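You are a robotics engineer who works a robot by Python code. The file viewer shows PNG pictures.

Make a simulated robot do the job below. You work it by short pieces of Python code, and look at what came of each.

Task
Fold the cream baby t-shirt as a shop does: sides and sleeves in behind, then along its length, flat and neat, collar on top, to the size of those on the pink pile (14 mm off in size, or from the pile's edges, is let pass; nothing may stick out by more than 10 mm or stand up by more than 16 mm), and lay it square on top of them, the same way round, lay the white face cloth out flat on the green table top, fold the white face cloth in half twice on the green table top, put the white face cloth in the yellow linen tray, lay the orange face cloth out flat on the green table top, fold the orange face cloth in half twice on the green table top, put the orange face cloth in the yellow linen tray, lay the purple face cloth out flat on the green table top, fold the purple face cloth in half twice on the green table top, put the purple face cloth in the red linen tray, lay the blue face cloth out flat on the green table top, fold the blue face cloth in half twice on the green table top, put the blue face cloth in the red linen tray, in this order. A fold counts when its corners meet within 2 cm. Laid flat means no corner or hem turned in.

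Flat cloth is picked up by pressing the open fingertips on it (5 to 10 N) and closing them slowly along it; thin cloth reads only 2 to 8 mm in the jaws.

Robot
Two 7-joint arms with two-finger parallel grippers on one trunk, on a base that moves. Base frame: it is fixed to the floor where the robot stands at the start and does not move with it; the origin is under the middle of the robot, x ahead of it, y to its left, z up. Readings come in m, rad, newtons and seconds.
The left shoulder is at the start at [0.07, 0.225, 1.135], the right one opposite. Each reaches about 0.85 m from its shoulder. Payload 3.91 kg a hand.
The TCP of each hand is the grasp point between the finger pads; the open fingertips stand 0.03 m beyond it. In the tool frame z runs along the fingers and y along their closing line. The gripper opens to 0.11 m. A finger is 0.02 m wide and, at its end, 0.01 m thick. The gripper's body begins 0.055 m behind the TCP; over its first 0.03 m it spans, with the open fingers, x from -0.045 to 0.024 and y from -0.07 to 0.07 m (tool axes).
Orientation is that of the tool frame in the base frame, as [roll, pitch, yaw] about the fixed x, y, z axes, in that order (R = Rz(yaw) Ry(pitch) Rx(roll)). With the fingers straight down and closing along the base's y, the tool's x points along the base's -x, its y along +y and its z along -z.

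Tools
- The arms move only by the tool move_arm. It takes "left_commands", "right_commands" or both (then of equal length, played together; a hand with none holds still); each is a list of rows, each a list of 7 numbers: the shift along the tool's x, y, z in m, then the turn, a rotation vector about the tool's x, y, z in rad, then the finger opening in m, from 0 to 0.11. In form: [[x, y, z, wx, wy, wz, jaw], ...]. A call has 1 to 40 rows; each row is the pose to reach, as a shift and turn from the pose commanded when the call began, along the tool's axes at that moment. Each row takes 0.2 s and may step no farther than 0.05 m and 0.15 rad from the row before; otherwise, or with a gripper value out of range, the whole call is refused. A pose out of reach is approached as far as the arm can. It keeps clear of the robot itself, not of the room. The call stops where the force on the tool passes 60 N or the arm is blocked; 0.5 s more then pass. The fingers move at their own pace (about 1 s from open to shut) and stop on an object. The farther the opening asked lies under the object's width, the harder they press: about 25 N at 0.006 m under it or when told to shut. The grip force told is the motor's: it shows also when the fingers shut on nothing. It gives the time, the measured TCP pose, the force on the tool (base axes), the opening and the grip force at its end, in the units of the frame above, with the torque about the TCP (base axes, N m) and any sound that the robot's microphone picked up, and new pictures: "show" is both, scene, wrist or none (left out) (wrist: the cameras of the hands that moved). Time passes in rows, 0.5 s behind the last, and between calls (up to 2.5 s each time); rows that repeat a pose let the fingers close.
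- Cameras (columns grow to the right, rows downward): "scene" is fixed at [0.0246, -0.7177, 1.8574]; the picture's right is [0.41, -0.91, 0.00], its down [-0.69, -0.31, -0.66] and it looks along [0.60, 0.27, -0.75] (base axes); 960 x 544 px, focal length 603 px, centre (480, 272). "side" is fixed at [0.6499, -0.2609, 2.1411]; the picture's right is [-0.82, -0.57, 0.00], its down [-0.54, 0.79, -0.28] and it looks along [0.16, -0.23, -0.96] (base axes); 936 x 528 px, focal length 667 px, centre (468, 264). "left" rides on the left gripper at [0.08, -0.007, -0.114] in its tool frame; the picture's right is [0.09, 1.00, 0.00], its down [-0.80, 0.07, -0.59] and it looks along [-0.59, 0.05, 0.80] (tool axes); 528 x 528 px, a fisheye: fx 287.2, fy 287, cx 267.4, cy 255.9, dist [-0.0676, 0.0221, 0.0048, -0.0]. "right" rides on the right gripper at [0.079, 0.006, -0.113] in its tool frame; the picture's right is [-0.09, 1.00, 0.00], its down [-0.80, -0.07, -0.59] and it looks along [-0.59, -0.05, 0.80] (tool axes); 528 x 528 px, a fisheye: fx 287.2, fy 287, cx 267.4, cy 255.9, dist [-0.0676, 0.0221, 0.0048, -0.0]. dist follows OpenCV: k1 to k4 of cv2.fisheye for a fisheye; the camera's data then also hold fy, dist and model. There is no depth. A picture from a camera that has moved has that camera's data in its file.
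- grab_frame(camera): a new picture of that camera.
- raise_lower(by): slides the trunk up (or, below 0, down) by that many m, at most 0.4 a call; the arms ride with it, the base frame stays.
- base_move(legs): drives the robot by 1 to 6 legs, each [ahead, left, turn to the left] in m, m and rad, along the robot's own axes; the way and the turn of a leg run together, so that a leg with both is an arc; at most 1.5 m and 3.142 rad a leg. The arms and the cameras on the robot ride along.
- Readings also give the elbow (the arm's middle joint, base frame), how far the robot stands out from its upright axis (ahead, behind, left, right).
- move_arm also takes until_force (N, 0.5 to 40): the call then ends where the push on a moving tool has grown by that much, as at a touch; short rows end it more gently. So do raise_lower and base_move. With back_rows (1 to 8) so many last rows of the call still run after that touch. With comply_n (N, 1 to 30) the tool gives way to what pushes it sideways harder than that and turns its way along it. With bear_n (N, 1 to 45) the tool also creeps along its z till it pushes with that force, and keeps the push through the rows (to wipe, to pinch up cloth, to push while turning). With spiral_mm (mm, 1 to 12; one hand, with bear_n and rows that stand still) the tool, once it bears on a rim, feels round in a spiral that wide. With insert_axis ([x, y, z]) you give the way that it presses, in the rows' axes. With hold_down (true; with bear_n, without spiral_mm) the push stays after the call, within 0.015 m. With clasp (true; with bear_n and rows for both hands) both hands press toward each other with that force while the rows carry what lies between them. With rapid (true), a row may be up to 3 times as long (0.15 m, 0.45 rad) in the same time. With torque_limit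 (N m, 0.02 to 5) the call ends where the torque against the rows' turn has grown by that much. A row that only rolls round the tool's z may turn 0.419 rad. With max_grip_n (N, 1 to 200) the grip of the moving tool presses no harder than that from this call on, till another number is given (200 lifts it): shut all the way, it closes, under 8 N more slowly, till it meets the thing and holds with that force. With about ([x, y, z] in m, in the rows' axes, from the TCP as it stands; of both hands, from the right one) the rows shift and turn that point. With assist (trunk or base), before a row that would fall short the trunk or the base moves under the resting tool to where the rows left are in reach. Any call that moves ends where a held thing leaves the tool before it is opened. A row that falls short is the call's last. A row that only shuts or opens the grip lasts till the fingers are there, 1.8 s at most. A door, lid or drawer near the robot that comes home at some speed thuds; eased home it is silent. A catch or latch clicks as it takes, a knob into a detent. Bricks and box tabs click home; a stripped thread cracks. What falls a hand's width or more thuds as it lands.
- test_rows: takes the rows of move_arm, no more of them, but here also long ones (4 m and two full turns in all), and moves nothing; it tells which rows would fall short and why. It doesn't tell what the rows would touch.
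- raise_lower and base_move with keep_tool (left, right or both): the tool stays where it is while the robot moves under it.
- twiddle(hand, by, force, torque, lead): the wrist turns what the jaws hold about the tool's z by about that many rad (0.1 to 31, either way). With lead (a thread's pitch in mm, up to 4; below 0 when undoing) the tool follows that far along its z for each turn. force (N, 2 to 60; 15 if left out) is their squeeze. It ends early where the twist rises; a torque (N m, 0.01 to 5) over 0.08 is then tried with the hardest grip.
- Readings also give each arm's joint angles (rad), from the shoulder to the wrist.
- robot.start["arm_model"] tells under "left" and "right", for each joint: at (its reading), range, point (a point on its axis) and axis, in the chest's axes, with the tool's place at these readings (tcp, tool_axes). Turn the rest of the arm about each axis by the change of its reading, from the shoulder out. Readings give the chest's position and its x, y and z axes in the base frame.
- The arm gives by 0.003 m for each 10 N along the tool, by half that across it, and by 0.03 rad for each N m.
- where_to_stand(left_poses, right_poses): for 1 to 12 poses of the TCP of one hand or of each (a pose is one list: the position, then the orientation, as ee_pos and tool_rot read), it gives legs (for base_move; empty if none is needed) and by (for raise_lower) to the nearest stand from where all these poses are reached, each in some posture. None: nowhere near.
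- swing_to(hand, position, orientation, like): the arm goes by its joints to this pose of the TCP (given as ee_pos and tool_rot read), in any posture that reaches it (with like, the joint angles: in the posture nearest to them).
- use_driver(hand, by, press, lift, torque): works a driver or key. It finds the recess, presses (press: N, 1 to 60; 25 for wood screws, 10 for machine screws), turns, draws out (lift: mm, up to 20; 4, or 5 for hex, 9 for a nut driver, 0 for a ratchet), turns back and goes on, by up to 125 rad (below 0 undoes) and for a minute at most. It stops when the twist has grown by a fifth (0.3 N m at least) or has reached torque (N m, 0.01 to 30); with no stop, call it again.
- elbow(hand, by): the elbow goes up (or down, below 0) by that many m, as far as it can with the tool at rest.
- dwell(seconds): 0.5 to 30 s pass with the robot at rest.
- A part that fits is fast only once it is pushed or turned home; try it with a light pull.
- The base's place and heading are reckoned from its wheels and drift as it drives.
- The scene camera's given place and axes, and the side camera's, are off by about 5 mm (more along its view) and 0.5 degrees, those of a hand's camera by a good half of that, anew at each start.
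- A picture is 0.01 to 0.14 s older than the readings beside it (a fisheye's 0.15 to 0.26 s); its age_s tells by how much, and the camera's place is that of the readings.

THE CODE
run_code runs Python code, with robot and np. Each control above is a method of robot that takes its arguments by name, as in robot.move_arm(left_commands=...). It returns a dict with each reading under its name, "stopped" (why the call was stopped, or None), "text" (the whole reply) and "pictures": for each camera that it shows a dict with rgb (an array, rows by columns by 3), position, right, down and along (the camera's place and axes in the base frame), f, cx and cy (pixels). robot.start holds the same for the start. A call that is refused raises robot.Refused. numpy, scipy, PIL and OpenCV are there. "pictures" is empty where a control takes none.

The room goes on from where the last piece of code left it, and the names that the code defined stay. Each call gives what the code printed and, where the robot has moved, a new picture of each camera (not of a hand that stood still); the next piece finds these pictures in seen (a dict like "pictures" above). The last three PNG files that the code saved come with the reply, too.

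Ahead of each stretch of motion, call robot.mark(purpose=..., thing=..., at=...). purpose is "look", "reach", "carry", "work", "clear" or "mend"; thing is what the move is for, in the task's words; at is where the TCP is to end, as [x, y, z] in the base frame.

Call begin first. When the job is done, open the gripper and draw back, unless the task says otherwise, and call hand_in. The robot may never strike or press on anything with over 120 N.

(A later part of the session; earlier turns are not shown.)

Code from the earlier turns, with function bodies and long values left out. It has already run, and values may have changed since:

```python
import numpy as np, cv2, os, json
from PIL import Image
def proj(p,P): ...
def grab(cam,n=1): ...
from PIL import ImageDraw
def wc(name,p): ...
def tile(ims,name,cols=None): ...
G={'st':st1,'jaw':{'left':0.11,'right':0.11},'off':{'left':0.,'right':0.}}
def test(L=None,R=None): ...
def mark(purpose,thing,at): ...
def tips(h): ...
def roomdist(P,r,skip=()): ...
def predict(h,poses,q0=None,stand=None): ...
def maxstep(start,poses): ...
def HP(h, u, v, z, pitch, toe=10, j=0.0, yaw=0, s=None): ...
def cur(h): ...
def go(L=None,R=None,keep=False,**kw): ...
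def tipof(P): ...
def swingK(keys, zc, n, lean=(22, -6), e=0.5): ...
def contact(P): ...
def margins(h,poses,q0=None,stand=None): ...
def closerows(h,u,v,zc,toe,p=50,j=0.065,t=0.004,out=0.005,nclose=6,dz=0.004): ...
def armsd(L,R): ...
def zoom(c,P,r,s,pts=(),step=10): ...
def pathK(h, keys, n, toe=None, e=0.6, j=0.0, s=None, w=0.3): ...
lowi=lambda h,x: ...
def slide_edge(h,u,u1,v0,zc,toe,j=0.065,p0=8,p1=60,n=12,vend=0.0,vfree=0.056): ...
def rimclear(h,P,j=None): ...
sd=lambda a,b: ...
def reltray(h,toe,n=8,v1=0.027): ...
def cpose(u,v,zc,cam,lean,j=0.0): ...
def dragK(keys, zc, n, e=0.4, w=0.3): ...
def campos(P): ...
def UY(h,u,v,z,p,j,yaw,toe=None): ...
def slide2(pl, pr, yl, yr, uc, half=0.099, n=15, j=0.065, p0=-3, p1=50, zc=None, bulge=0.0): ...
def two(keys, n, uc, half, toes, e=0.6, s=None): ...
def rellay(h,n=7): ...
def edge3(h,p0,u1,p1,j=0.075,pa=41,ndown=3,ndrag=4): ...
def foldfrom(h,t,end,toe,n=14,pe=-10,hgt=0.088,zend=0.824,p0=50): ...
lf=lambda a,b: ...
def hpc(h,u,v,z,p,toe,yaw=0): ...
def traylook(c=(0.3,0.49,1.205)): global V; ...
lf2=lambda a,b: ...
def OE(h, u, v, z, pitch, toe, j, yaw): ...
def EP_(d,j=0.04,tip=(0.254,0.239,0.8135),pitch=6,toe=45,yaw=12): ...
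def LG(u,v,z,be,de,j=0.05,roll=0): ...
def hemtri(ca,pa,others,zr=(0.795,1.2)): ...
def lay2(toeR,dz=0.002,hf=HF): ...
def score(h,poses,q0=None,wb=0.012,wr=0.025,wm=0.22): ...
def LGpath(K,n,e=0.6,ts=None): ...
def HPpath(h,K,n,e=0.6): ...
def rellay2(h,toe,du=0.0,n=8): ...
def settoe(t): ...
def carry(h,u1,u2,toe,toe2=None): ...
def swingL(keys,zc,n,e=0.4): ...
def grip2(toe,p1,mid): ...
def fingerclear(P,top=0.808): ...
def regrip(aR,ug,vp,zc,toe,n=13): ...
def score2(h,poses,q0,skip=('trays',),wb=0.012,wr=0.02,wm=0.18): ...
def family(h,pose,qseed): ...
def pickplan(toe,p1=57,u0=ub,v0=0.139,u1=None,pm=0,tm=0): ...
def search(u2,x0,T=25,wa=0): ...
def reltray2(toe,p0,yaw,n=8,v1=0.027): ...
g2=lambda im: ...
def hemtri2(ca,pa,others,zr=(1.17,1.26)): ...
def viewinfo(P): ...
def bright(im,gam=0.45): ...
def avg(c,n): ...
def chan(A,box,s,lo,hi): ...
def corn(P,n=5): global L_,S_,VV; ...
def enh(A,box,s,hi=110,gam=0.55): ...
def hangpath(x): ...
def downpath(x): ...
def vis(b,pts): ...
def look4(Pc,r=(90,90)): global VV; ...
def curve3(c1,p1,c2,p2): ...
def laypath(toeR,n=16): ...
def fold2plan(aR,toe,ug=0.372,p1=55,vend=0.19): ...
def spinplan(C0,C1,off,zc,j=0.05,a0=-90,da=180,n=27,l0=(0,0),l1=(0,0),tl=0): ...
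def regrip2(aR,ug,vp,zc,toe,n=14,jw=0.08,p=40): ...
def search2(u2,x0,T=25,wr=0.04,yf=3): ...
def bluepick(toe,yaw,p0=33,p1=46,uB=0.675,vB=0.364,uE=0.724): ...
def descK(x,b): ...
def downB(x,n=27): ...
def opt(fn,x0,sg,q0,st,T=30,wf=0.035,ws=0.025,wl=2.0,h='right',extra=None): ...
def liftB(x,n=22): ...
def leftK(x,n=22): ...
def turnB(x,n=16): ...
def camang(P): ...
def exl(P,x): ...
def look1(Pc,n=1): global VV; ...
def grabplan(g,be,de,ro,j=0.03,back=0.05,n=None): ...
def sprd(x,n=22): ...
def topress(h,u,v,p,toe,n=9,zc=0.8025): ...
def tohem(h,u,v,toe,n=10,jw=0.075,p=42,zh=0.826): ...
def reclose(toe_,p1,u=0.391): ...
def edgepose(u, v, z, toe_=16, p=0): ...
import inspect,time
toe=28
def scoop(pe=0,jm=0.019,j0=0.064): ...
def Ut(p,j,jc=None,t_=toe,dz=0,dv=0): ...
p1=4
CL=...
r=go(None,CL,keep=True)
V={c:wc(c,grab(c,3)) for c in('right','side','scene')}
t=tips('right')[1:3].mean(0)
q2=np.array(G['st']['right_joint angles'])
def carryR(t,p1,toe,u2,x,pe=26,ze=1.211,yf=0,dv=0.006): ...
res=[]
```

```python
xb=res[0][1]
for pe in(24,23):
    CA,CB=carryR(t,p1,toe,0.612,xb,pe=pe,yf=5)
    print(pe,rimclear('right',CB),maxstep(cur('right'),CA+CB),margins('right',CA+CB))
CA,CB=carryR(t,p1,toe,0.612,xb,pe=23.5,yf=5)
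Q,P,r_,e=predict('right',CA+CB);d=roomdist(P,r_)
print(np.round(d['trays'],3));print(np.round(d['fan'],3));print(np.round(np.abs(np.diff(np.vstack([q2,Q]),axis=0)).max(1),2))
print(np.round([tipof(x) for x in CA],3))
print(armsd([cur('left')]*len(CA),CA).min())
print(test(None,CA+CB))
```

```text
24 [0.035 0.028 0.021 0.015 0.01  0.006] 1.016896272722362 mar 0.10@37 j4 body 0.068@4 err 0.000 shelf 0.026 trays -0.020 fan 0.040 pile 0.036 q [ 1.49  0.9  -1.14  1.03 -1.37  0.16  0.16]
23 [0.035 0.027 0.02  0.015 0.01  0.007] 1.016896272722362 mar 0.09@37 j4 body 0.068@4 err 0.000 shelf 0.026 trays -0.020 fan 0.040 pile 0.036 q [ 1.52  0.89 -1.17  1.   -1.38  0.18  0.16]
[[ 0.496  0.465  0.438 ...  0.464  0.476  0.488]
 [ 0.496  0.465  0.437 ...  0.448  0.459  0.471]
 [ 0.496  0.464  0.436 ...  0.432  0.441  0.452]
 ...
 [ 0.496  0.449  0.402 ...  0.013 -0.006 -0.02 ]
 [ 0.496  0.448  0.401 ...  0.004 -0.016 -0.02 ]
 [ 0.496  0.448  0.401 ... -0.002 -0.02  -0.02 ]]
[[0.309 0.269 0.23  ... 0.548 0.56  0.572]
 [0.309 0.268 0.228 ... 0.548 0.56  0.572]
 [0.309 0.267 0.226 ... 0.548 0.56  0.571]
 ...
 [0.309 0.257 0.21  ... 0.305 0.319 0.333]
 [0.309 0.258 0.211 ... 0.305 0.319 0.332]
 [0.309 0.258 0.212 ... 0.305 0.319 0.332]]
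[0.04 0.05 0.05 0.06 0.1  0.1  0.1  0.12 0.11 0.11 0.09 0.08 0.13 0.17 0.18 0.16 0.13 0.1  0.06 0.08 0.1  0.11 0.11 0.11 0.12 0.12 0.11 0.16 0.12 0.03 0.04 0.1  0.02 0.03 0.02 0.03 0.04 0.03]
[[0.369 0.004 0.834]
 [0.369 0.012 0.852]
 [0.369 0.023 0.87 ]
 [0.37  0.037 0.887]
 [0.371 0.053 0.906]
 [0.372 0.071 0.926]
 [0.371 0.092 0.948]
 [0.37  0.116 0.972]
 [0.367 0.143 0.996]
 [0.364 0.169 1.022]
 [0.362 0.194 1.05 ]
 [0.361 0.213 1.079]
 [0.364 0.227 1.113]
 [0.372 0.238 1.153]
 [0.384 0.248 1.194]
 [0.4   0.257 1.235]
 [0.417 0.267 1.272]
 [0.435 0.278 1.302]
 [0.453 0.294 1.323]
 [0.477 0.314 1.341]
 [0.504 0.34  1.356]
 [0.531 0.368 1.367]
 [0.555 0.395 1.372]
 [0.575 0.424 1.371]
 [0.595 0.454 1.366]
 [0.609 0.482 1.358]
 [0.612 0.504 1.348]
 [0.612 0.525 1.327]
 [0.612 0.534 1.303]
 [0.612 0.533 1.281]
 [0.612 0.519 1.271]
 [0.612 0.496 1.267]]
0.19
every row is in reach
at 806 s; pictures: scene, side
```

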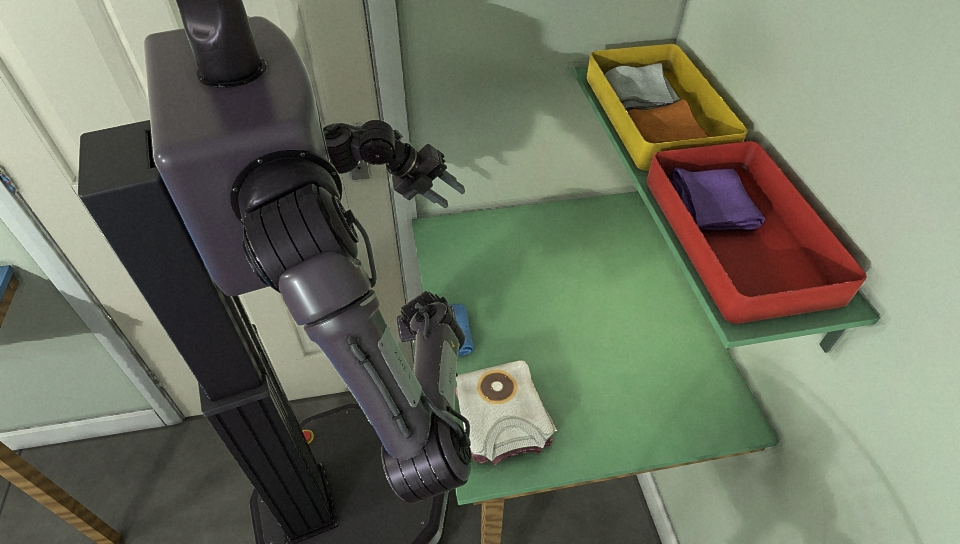

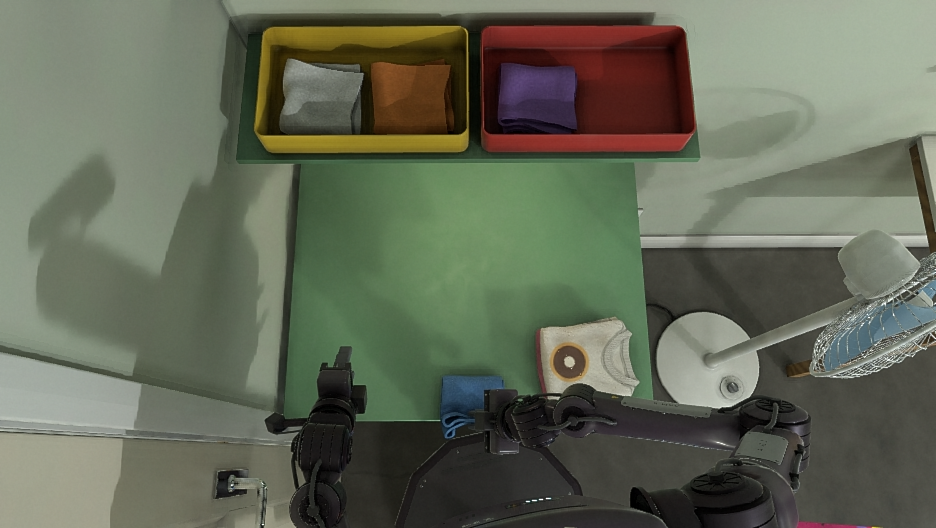

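```python
mark('carry','blue face cloth',CB[-1][0])
r=go(None,CA[:28])
print(r['stopped']);print(tips('right'))
V={c:wc(c,grab(c,3)) for c in('right','side','scene')}
Pc=(0.612,0.53,1.27)
tile([bright(zoom(V['right'],Pc,150,3,step=20),0.7),bright(zoom(V['side'],Pc,90,5,step=20),0.7),bright(zoom(V['scene'],Pc,90,5,step=20),0.7)],'a.png',2)
```

```text
> right joints allow a turn about the tool's z of: [3.142, -3.316]
  > stops so far: 1
L tcp [0.153  0.0672 1.0136] cam 180 lean [  0.7 -42. ] jaw 0.0397 gf 0.0 F [-4.5 -0.7 -3.5] q [-0.67 -0.08  0.13  2.37 -0.43 -0.94 -1.48] elb [ 0.25 -0.4   1.13]
R tcp [0.6284 0.5072 1.3435] cam 27 lean [ 31.6 -37.1] jaw 0.0106 gf 22.3 F [ 0.7  1.1 -0.6] q [ 1.52  0.92 -0.96  1.09 -1.19  0.04  0.01] elb [0.82 0.09 1.38]
None
[[0.6118 0.5346 1.3356]
 [0.6123 0.5289 1.3293]
 [0.6131 0.5217 1.3216]
 [0.6136 0.516  1.3153]]
at 813 s; pictures: scene, right, side, a.png
```

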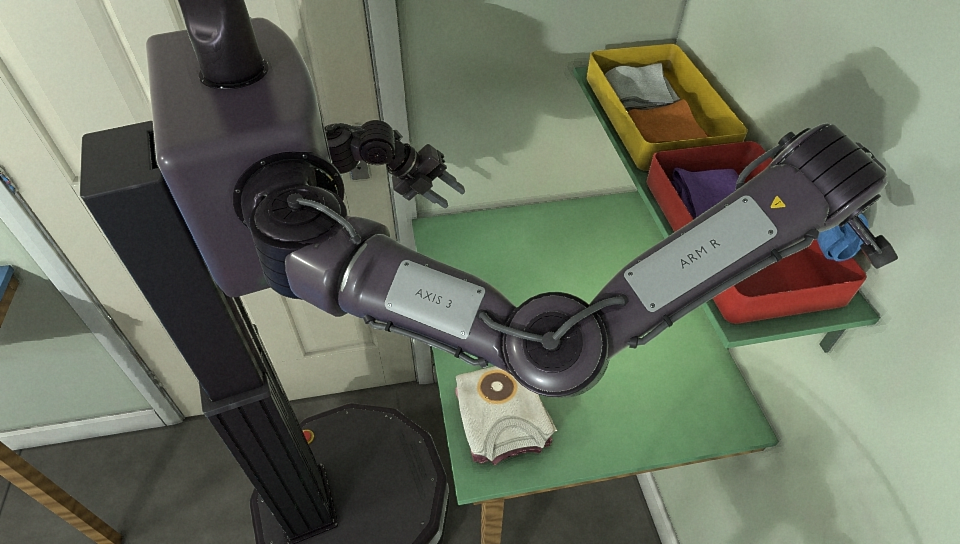

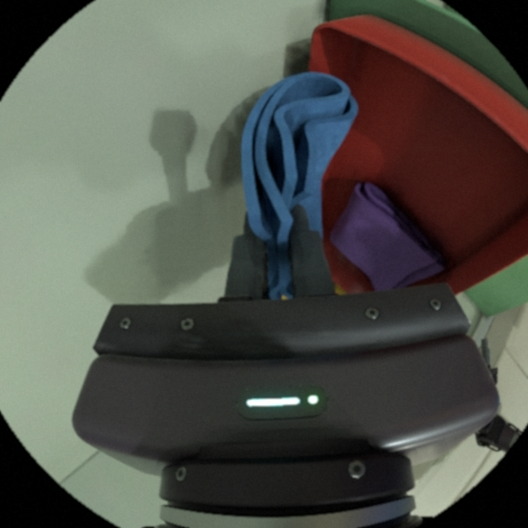

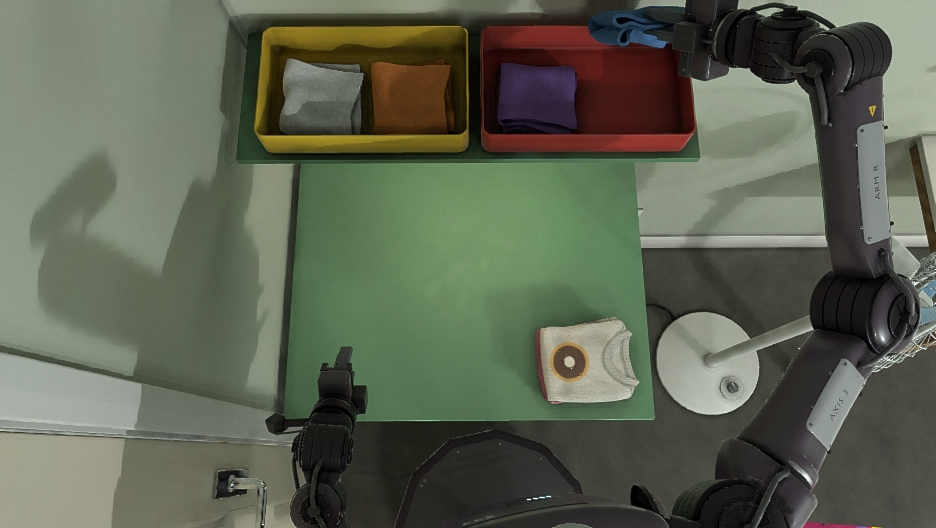

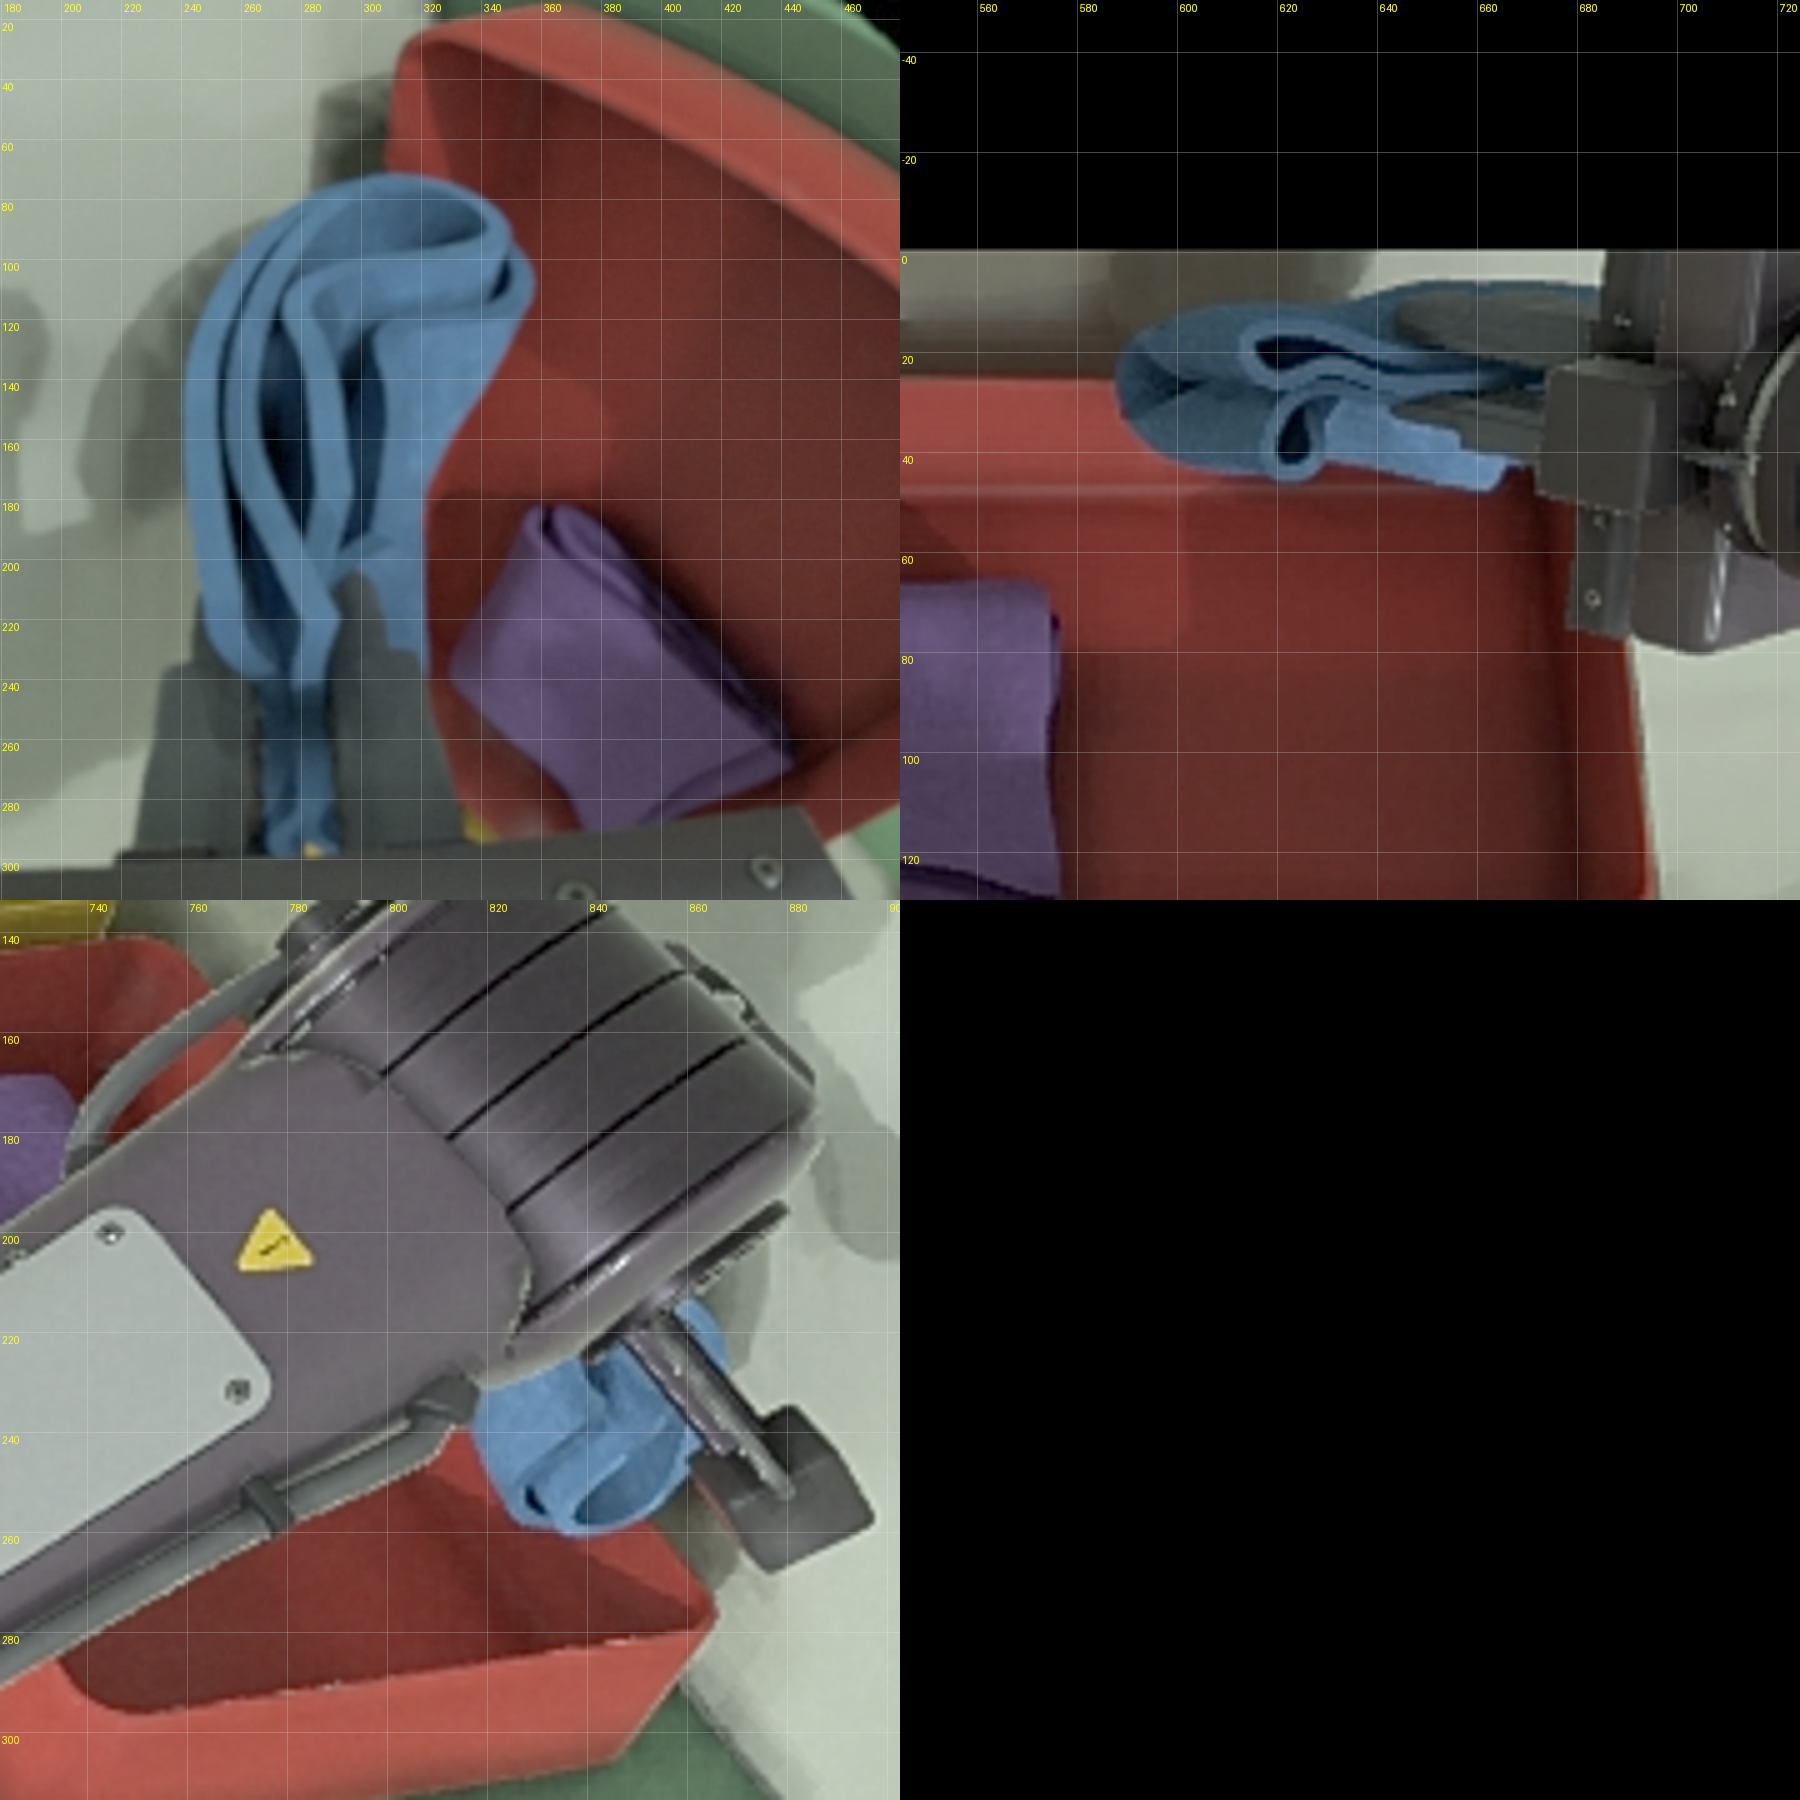

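```python
def rectu(c,u,box,res=0.0002):
    v0,z0,v1,z1=box;vs=np.arange(v0,v1,res)+res/2;zs=np.arange(z1,z0,-res)-res/2
    Vv,Z=np.meshgrid(vs,zs);uv=proj(c,np.stack([np.full_like(Vv,u),Vv,Z],-1)).astype(np.float32)
    im=Image.fromarray(cv2.remap(c['rgb'],uv[...,0],uv[...,1],cv2.INTER_CUBIC));d=ImageDraw.Draw(im,'RGBA')
    for v in np.arange(np.ceil(v0/.02)*.02,v1,.02):x=(v-v0)/res;d.line([x,0,x,im.height],fill=(255,255,255,50));d.text((x+1,im.height-11),'%d'%round(v*1000),fill='yellow')
    for z in np.arange(np.ceil(z0/.02)*.02,z1,.02):y=(z1-z)/res;d.line([0,y,im.width,y],fill=(255,255,255,50));d.text((1,y-10),'%d'%round(z*1000),fill='yellow')
    return im
RH=V['right'];CH=V['scene'];SH=V['side']
bx=(0.45,1.17,0.61,1.37)
tile([bright(rectu(RH,0.665,bx),0.65),bright(rectu(CH,0.665,bx),0.65)],'a.png',2)
tile([bright(zoom(CH,(0.64,0.53,1.27),40,22,step=10),0.65)],'b.png',1)
```

```text
at 813 s; pictures: a.png, b.png
```

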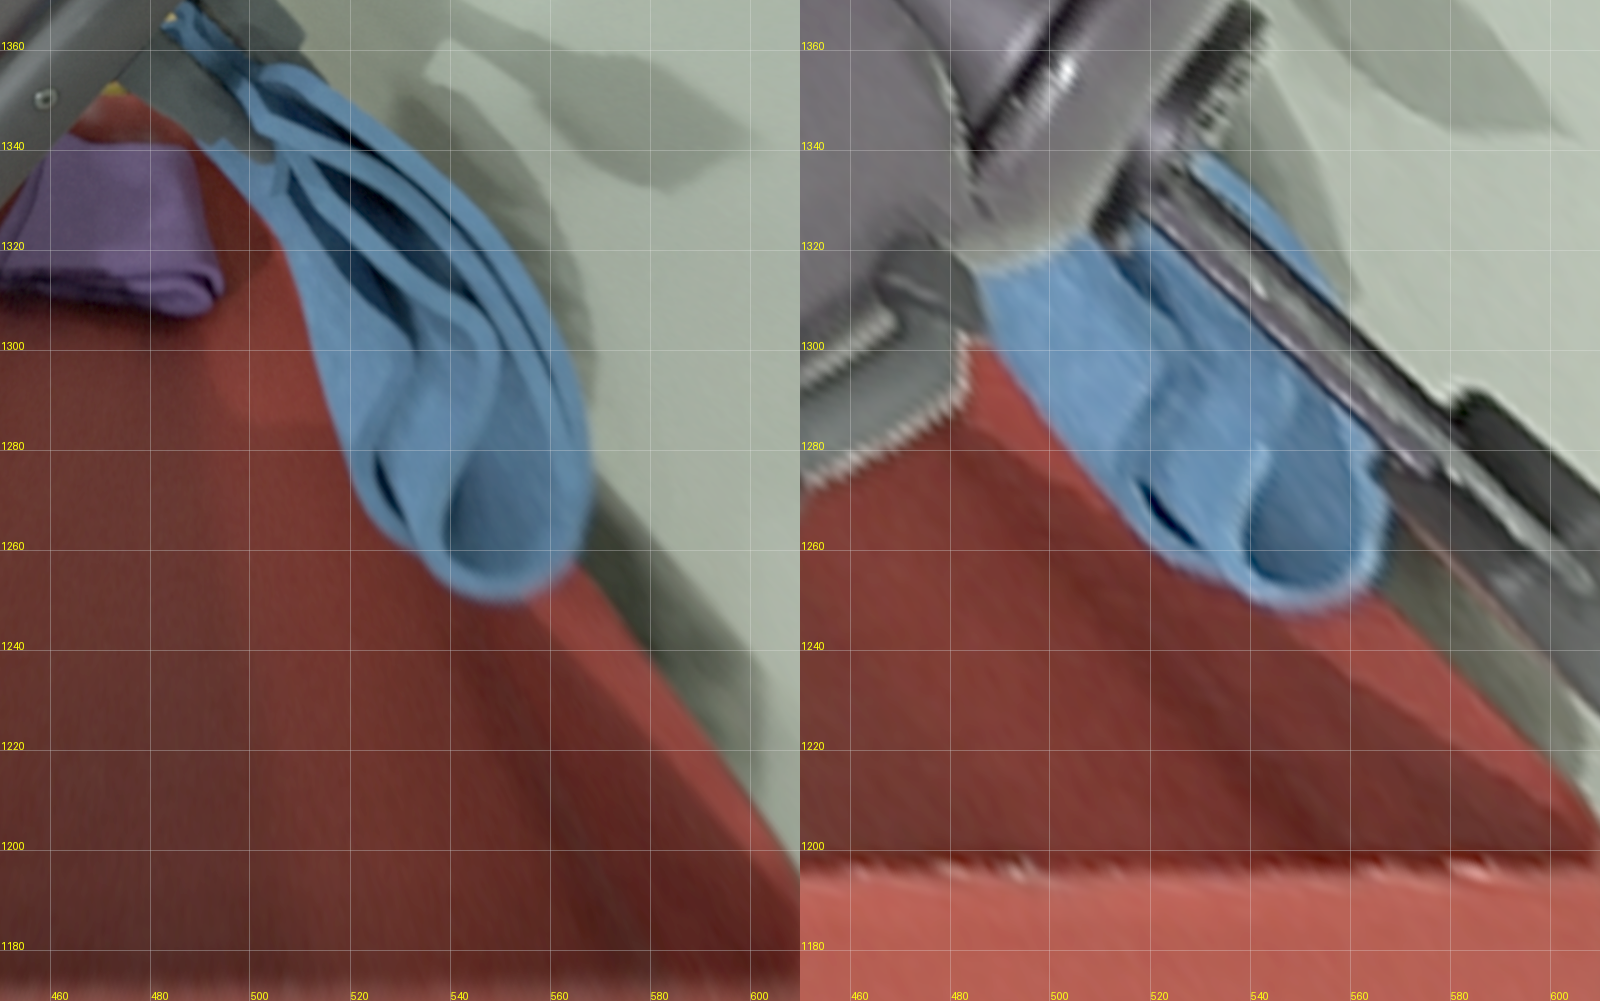

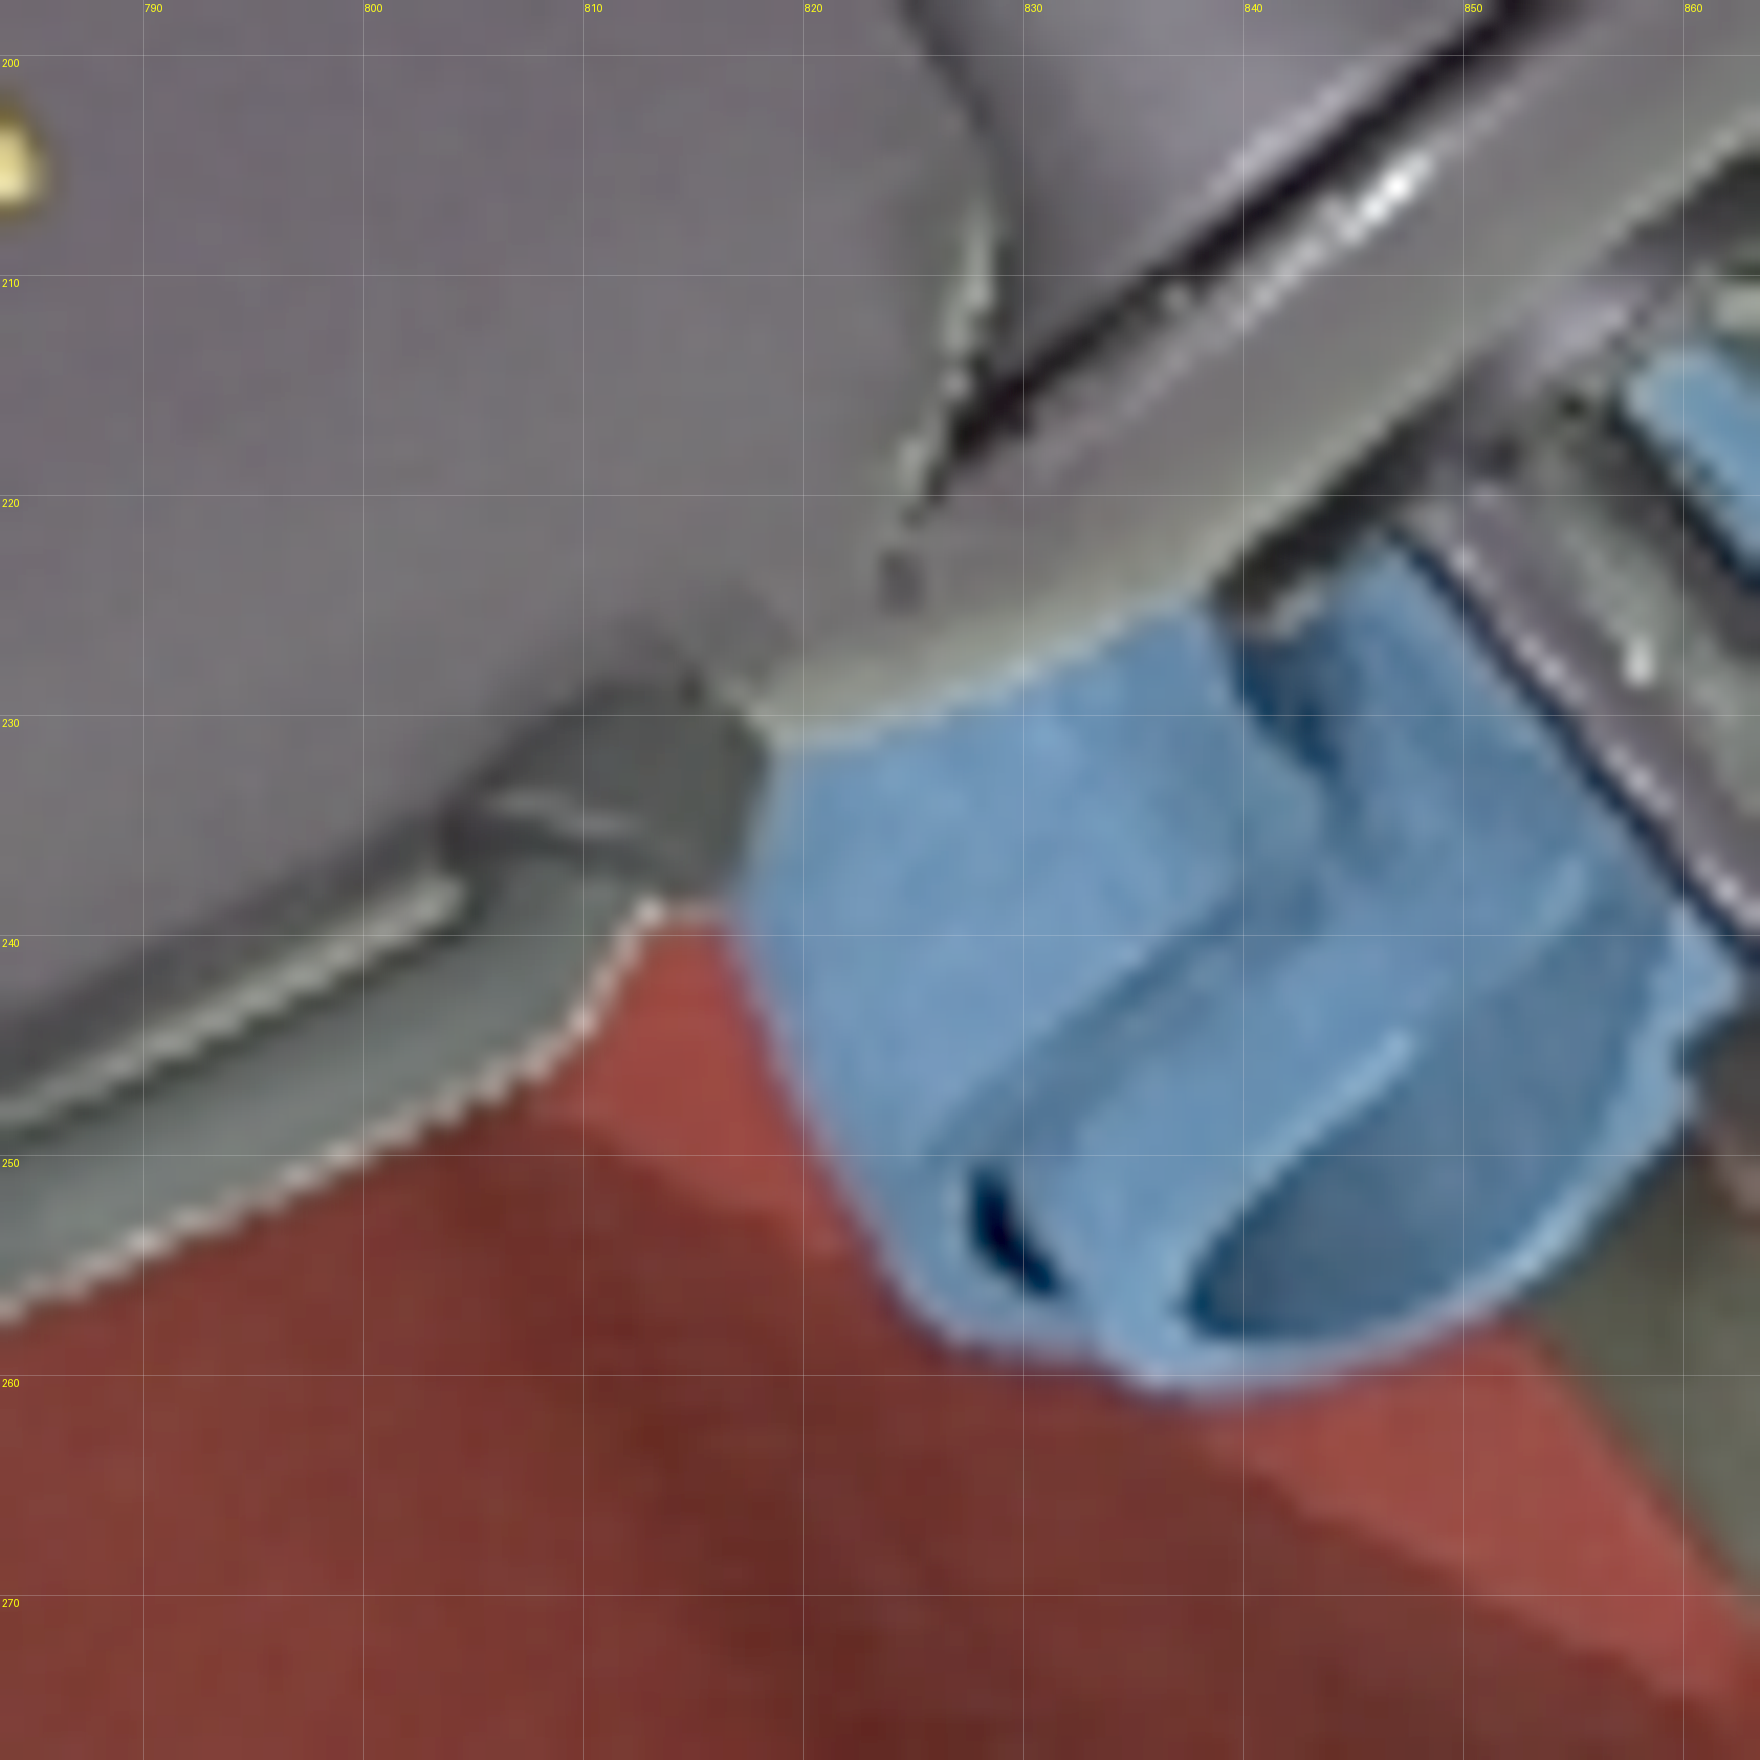

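```python
KB=[(0.5265,1.306,45),(0.526,1.284,43),(0.519,1.268,41),(0.503,1.257,37),(0.486,1.245,33),(0.474,1.231,29),(0.467,1.219,26.5),(0.464,1.211,25)]
CB2=[HP('right',0.612,v,z,p,toe,0.0,5) for v,z,p in KB]
print(rimclear('right',CB2),maxstep(cur('right'),CB2),margins('right',CB2))
if rimclear('right',CB2).min()>=0.007:
    mark('carry','blue face cloth',CB2[-1][0])
    r=go(None,CB2,keep=True)
    print(r['stopped']);print(tips('right'))
    V={c:wc(c,grab(c,3)) for c in('right','side','scene')}
    Pc=(0.612,0.48,1.20)
    tile([bright(zoom(V['right'],Pc,150,3,step=20),0.6),bright(zoom(V['side'],Pc,75,6,step=20),0.7),bright(zoom(V['scene'],Pc,90,5,step=20),0.7),bright(rectu(V['right'],0.668,(0.39,1.16,0.59,1.28),0.00023),0.6)],'a.png',2)
```

```text
[0.077 0.063 0.049 0.035 0.021 0.013 0.007 0.004] 0.4986655005698087 mar 0.11@7 j4 body 0.077@1 err 0.000 shelf 0.026 trays -0.020 q [ 1.48  0.9  -1.12  1.04 -1.36  0.15  0.15]
at 813 s; pictures: none, as the robot has not moved
```

```python
KB=[(0.5265,1.306,45),(0.526,1.284,43),(0.519,1.268,40.5),(0.503,1.257,36),(0.486,1.245,31.5),(0.474,1.231,27.5),(0.466,1.220,24.5),(0.463,1.212,23)]
CB2=[HP('right',0.612,v,z,p,toe,0.0,5) for v,z,p in KB]
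print(rimclear('right',CB2),maxstep(cur('right'),CB2),margins('right',CB2))
if rimclear('right',CB2).min()>=0.007:
    mark('carry','blue face cloth',CB2[-1][0])
    r=go(None,CB2,keep=True)
    print(r['stopped']);print(tips('right'))
    V={c:wc(c,grab(c,3)) for c in('right','side','scene')}
    Pc=(0.612,0.48,1.20)
    tile([bright(zoom(V['right'],Pc,150,3,step=20),0.6),bright(zoom(V['side'],Pc,75,6,step=20),0.7),bright(zoom(V['scene'],Pc,90,5,step=20),0.7),bright(rectu(V['right'],0.668,(0.39,1.16,0.59,1.28),0.00023),0.6)],'a.png',2)
```

```text
[0.077 0.063 0.049 0.036 0.024 0.015 0.011 0.006] 0.5609986881410342 mar 0.08@7 j4 body 0.076@7 err 0.000 shelf 0.027 trays -0.020 q [ 1.53  0.88 -1.18  0.99 -1.38  0.18  0.15]
at 813 s; pictures: none, as the robot has not moved
```

```python
KB[-1]=(0.463,1.2135,23);KB[-2]=(0.466,1.221,24.5)
CB2=[HP('right',0.612,v,z,p,toe,0.0,5) for v,z,p in KB]
print(rimclear('right',CB2),maxstep(cur('right'),CB2),margins('right',CB2))
if rimclear('right',CB2).min()>=0.007:
    mark('carry','blue face cloth',CB2[-1][0])
    r=go(None,CB2,keep=True)
    print(r['stopped']);print(tips('right'))
    V={c:wc(c,grab(c,3)) for c in('right','side','scene')}
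    Pc=(0.612,0.48,1.20)
    tile([bright(zoom(V['right'],Pc,150,3,step=20),0.6),bright(zoom(V['side'],Pc,75,6,step=20),0.7),bright(zoom(V['scene'],Pc,90,5,step=20),0.7),bright(rectu(V['right'],0.668,(0.39,1.16,0.59,1.28),0.00023),0.6)],'a.png',2)
```

```text
[0.077 0.063 0.049 0.036 0.024 0.015 0.012 0.008] 0.5609986881410342 mar 0.08@7 j4 body 0.076@7 err 0.000 shelf 0.029 trays -0.020 q [ 1.53  0.88 -1.18  0.99 -1.38  0.18  0.15]
  > right joints allow a turn about the tool's z of: [2.793, -3.665]
  > stops so far: 1
L tcp [0.1527 0.0681 1.0132] cam 180 lean [  0.7 -42. ] jaw 0.0397 gf 0.1 F [-3.8 -0.8 -4. ] q [-0.66 -0.09  0.15  2.39 -0.47 -0.97 -1.45] elb [ 0.25 -0.4   1.12]
R tcp [0.6247 0.454  1.2382] cam 16 lean [ 30.1 -17.6] jaw 0.0104 gf 22.0 F [0.1 1.7 2. ] q [ 1.63  0.91 -1.33  1.04 -1.34  0.27  0.23] elb [0.81 0.1  1.39]
None
[[0.6109 0.4756 1.2189]
 [0.6116 0.4678 1.2155]
 [0.6124 0.4582 1.2115]
 [0.6131 0.4504 1.2081]]
at 816 s; pictures: scene, right, side, a.png
```

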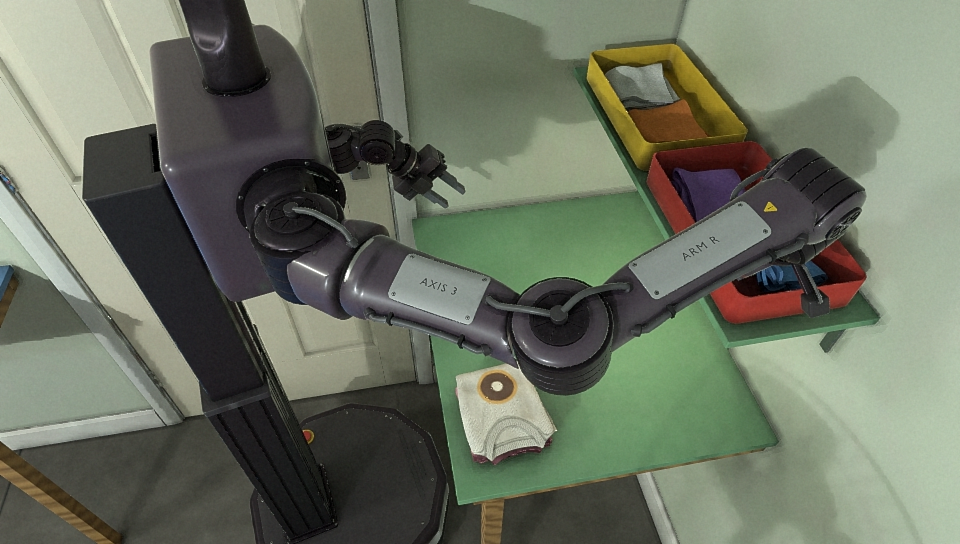

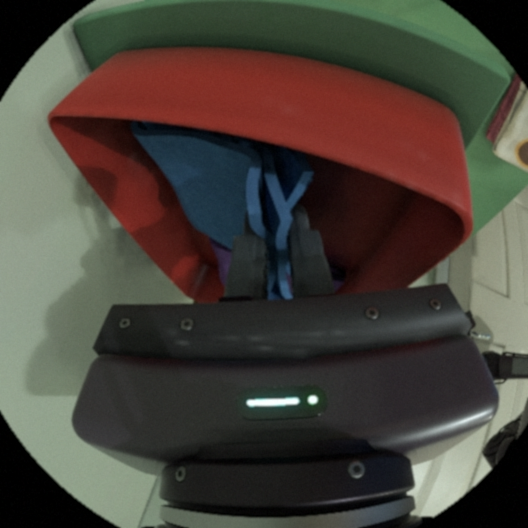

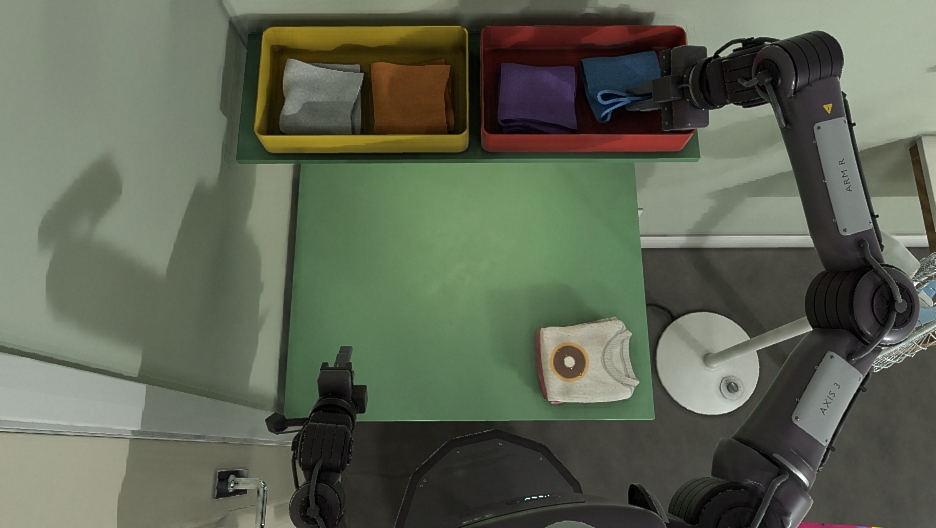

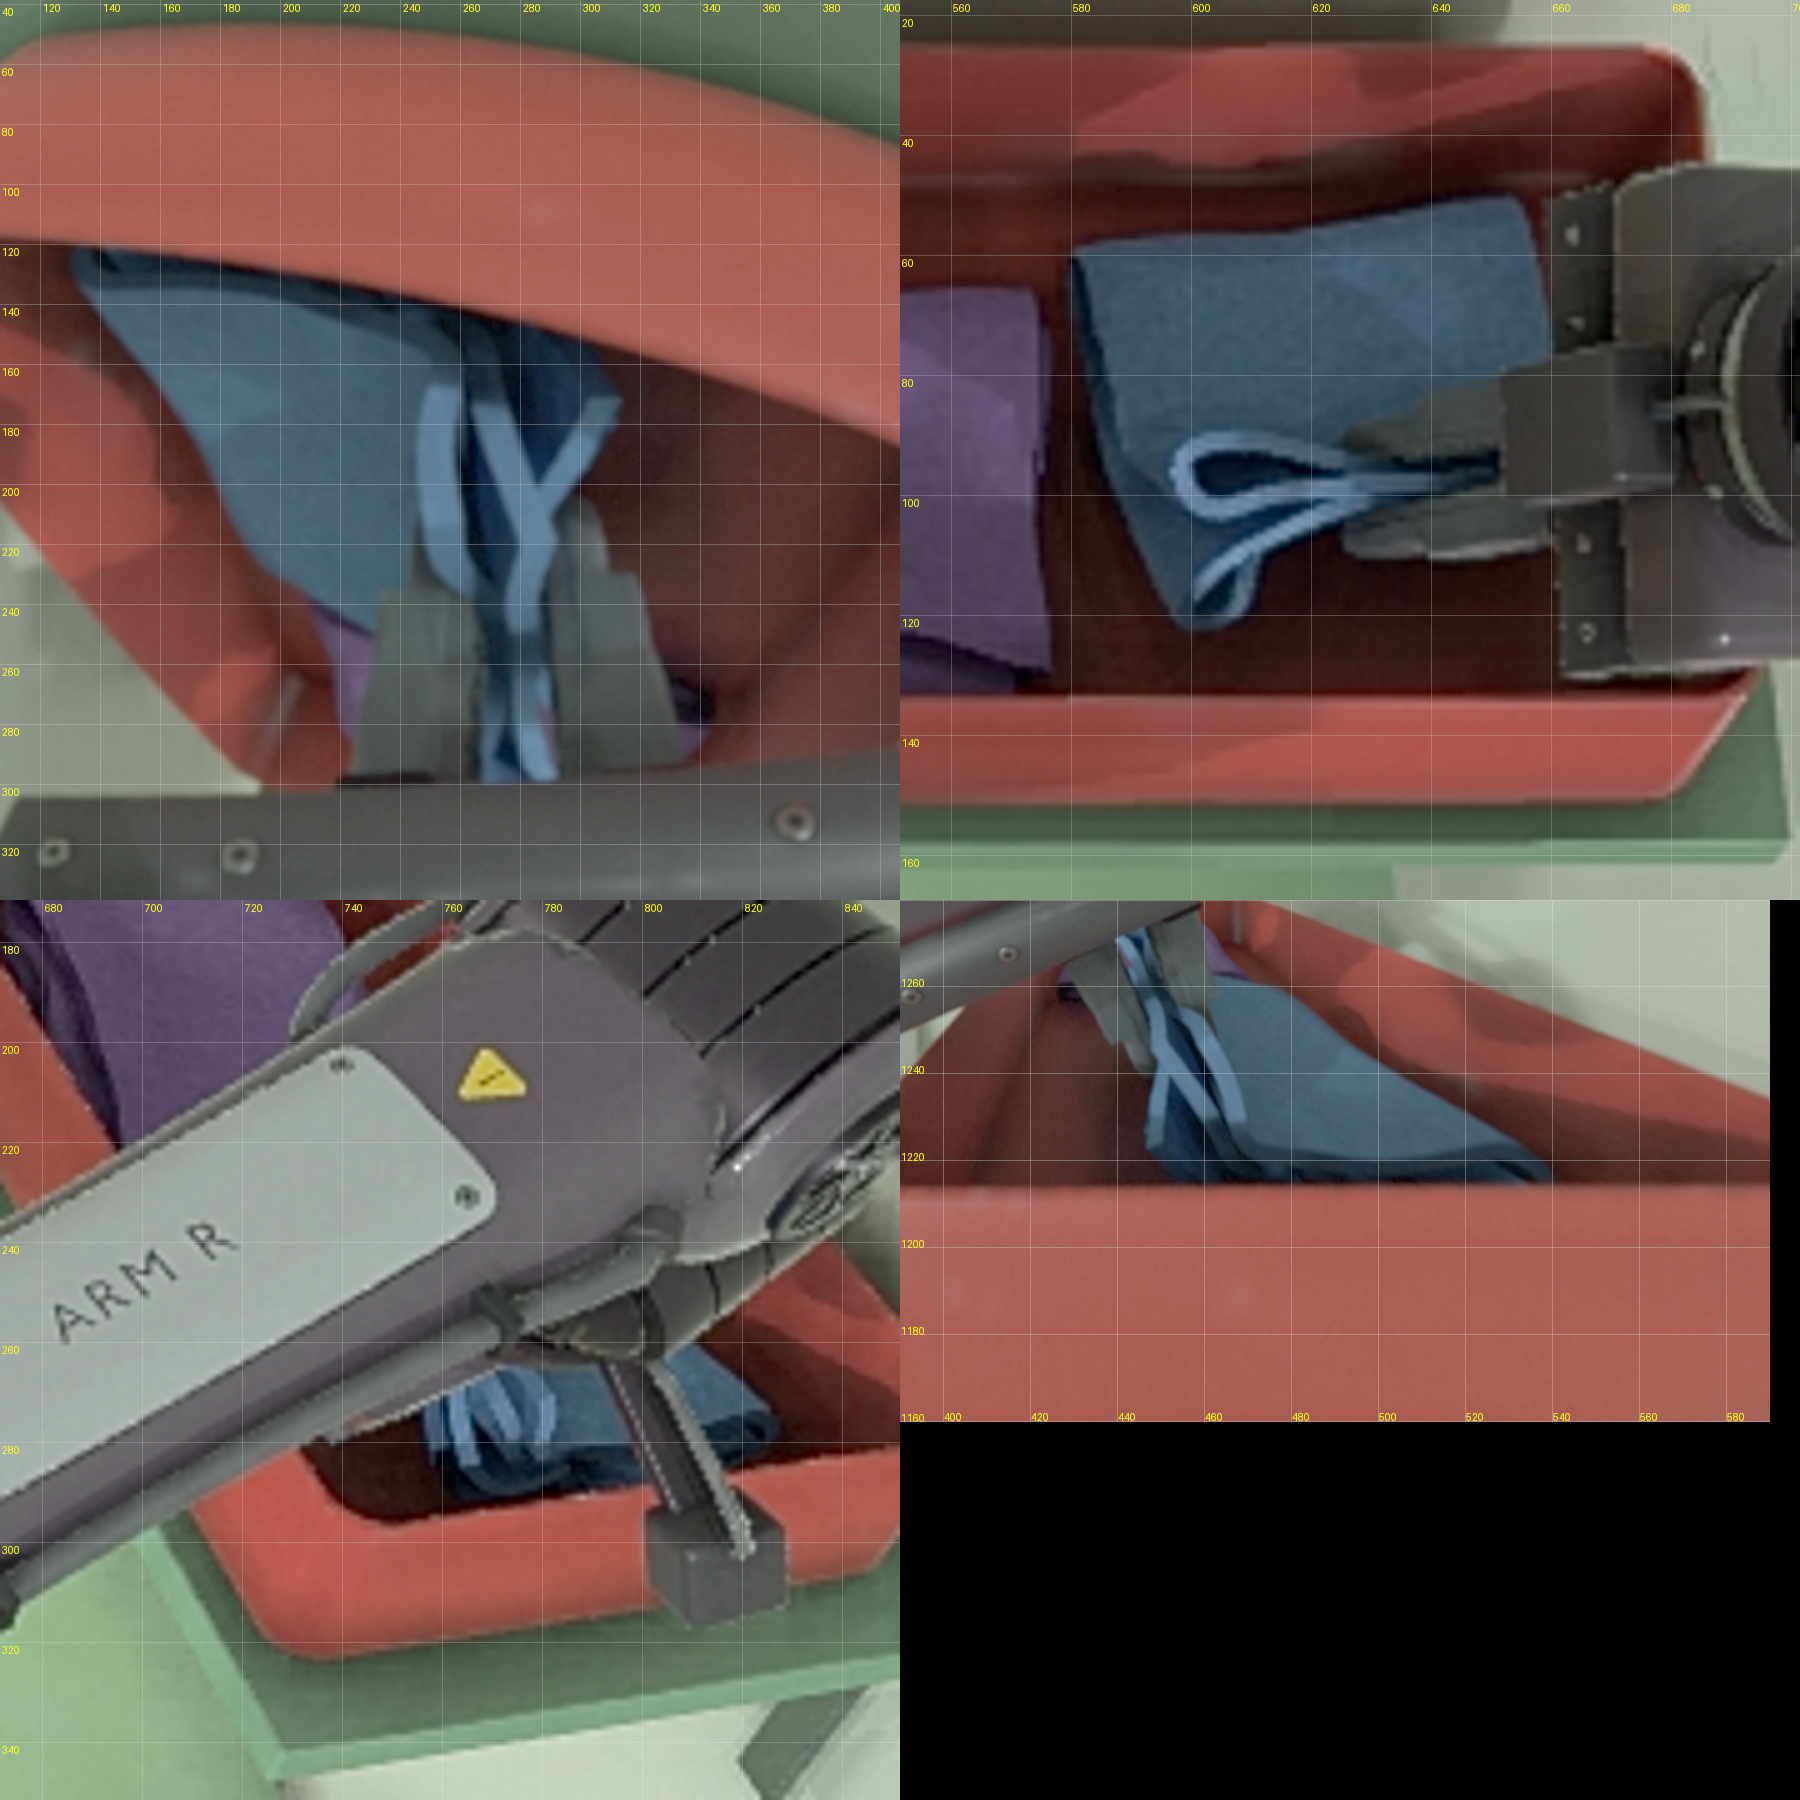

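```python
RL=reltray2(toe,23,5)
print(rimclear('right',RL),maxstep(cur('right'),RL),margins('right',RL))
print(np.round([tipof(x) for x in RL],3),[round(x[2],3) for x in RL])
```

```text
[0.011 0.016 0.021 0.023 0.026 0.03  0.037 0.049] 0.4449101330092497 mar 0.06@5 j4 body 0.075@2 err 0.000 shelf 0.031 trays -0.020 q [ 1.84  0.99 -1.44  1.13 -1.4   0.34  0.26]
[[0.612 0.462 1.215]
 [0.612 0.461 1.219]
 [0.613 0.457 1.225]
 [0.615 0.453 1.232]
 [0.618 0.45  1.242]
 [0.621 0.446 1.255]
 [0.626 0.443 1.271]
 [0.632 0.441 1.29 ]] [np.float64(0.021), np.float64(0.026), np.float64(0.029), np.float64(0.03), np.float64(0.03), np.float64(0.03), np.float64(0.03), np.float64(0.03)]
at 816 s; pictures: none, as the robot has not moved
```

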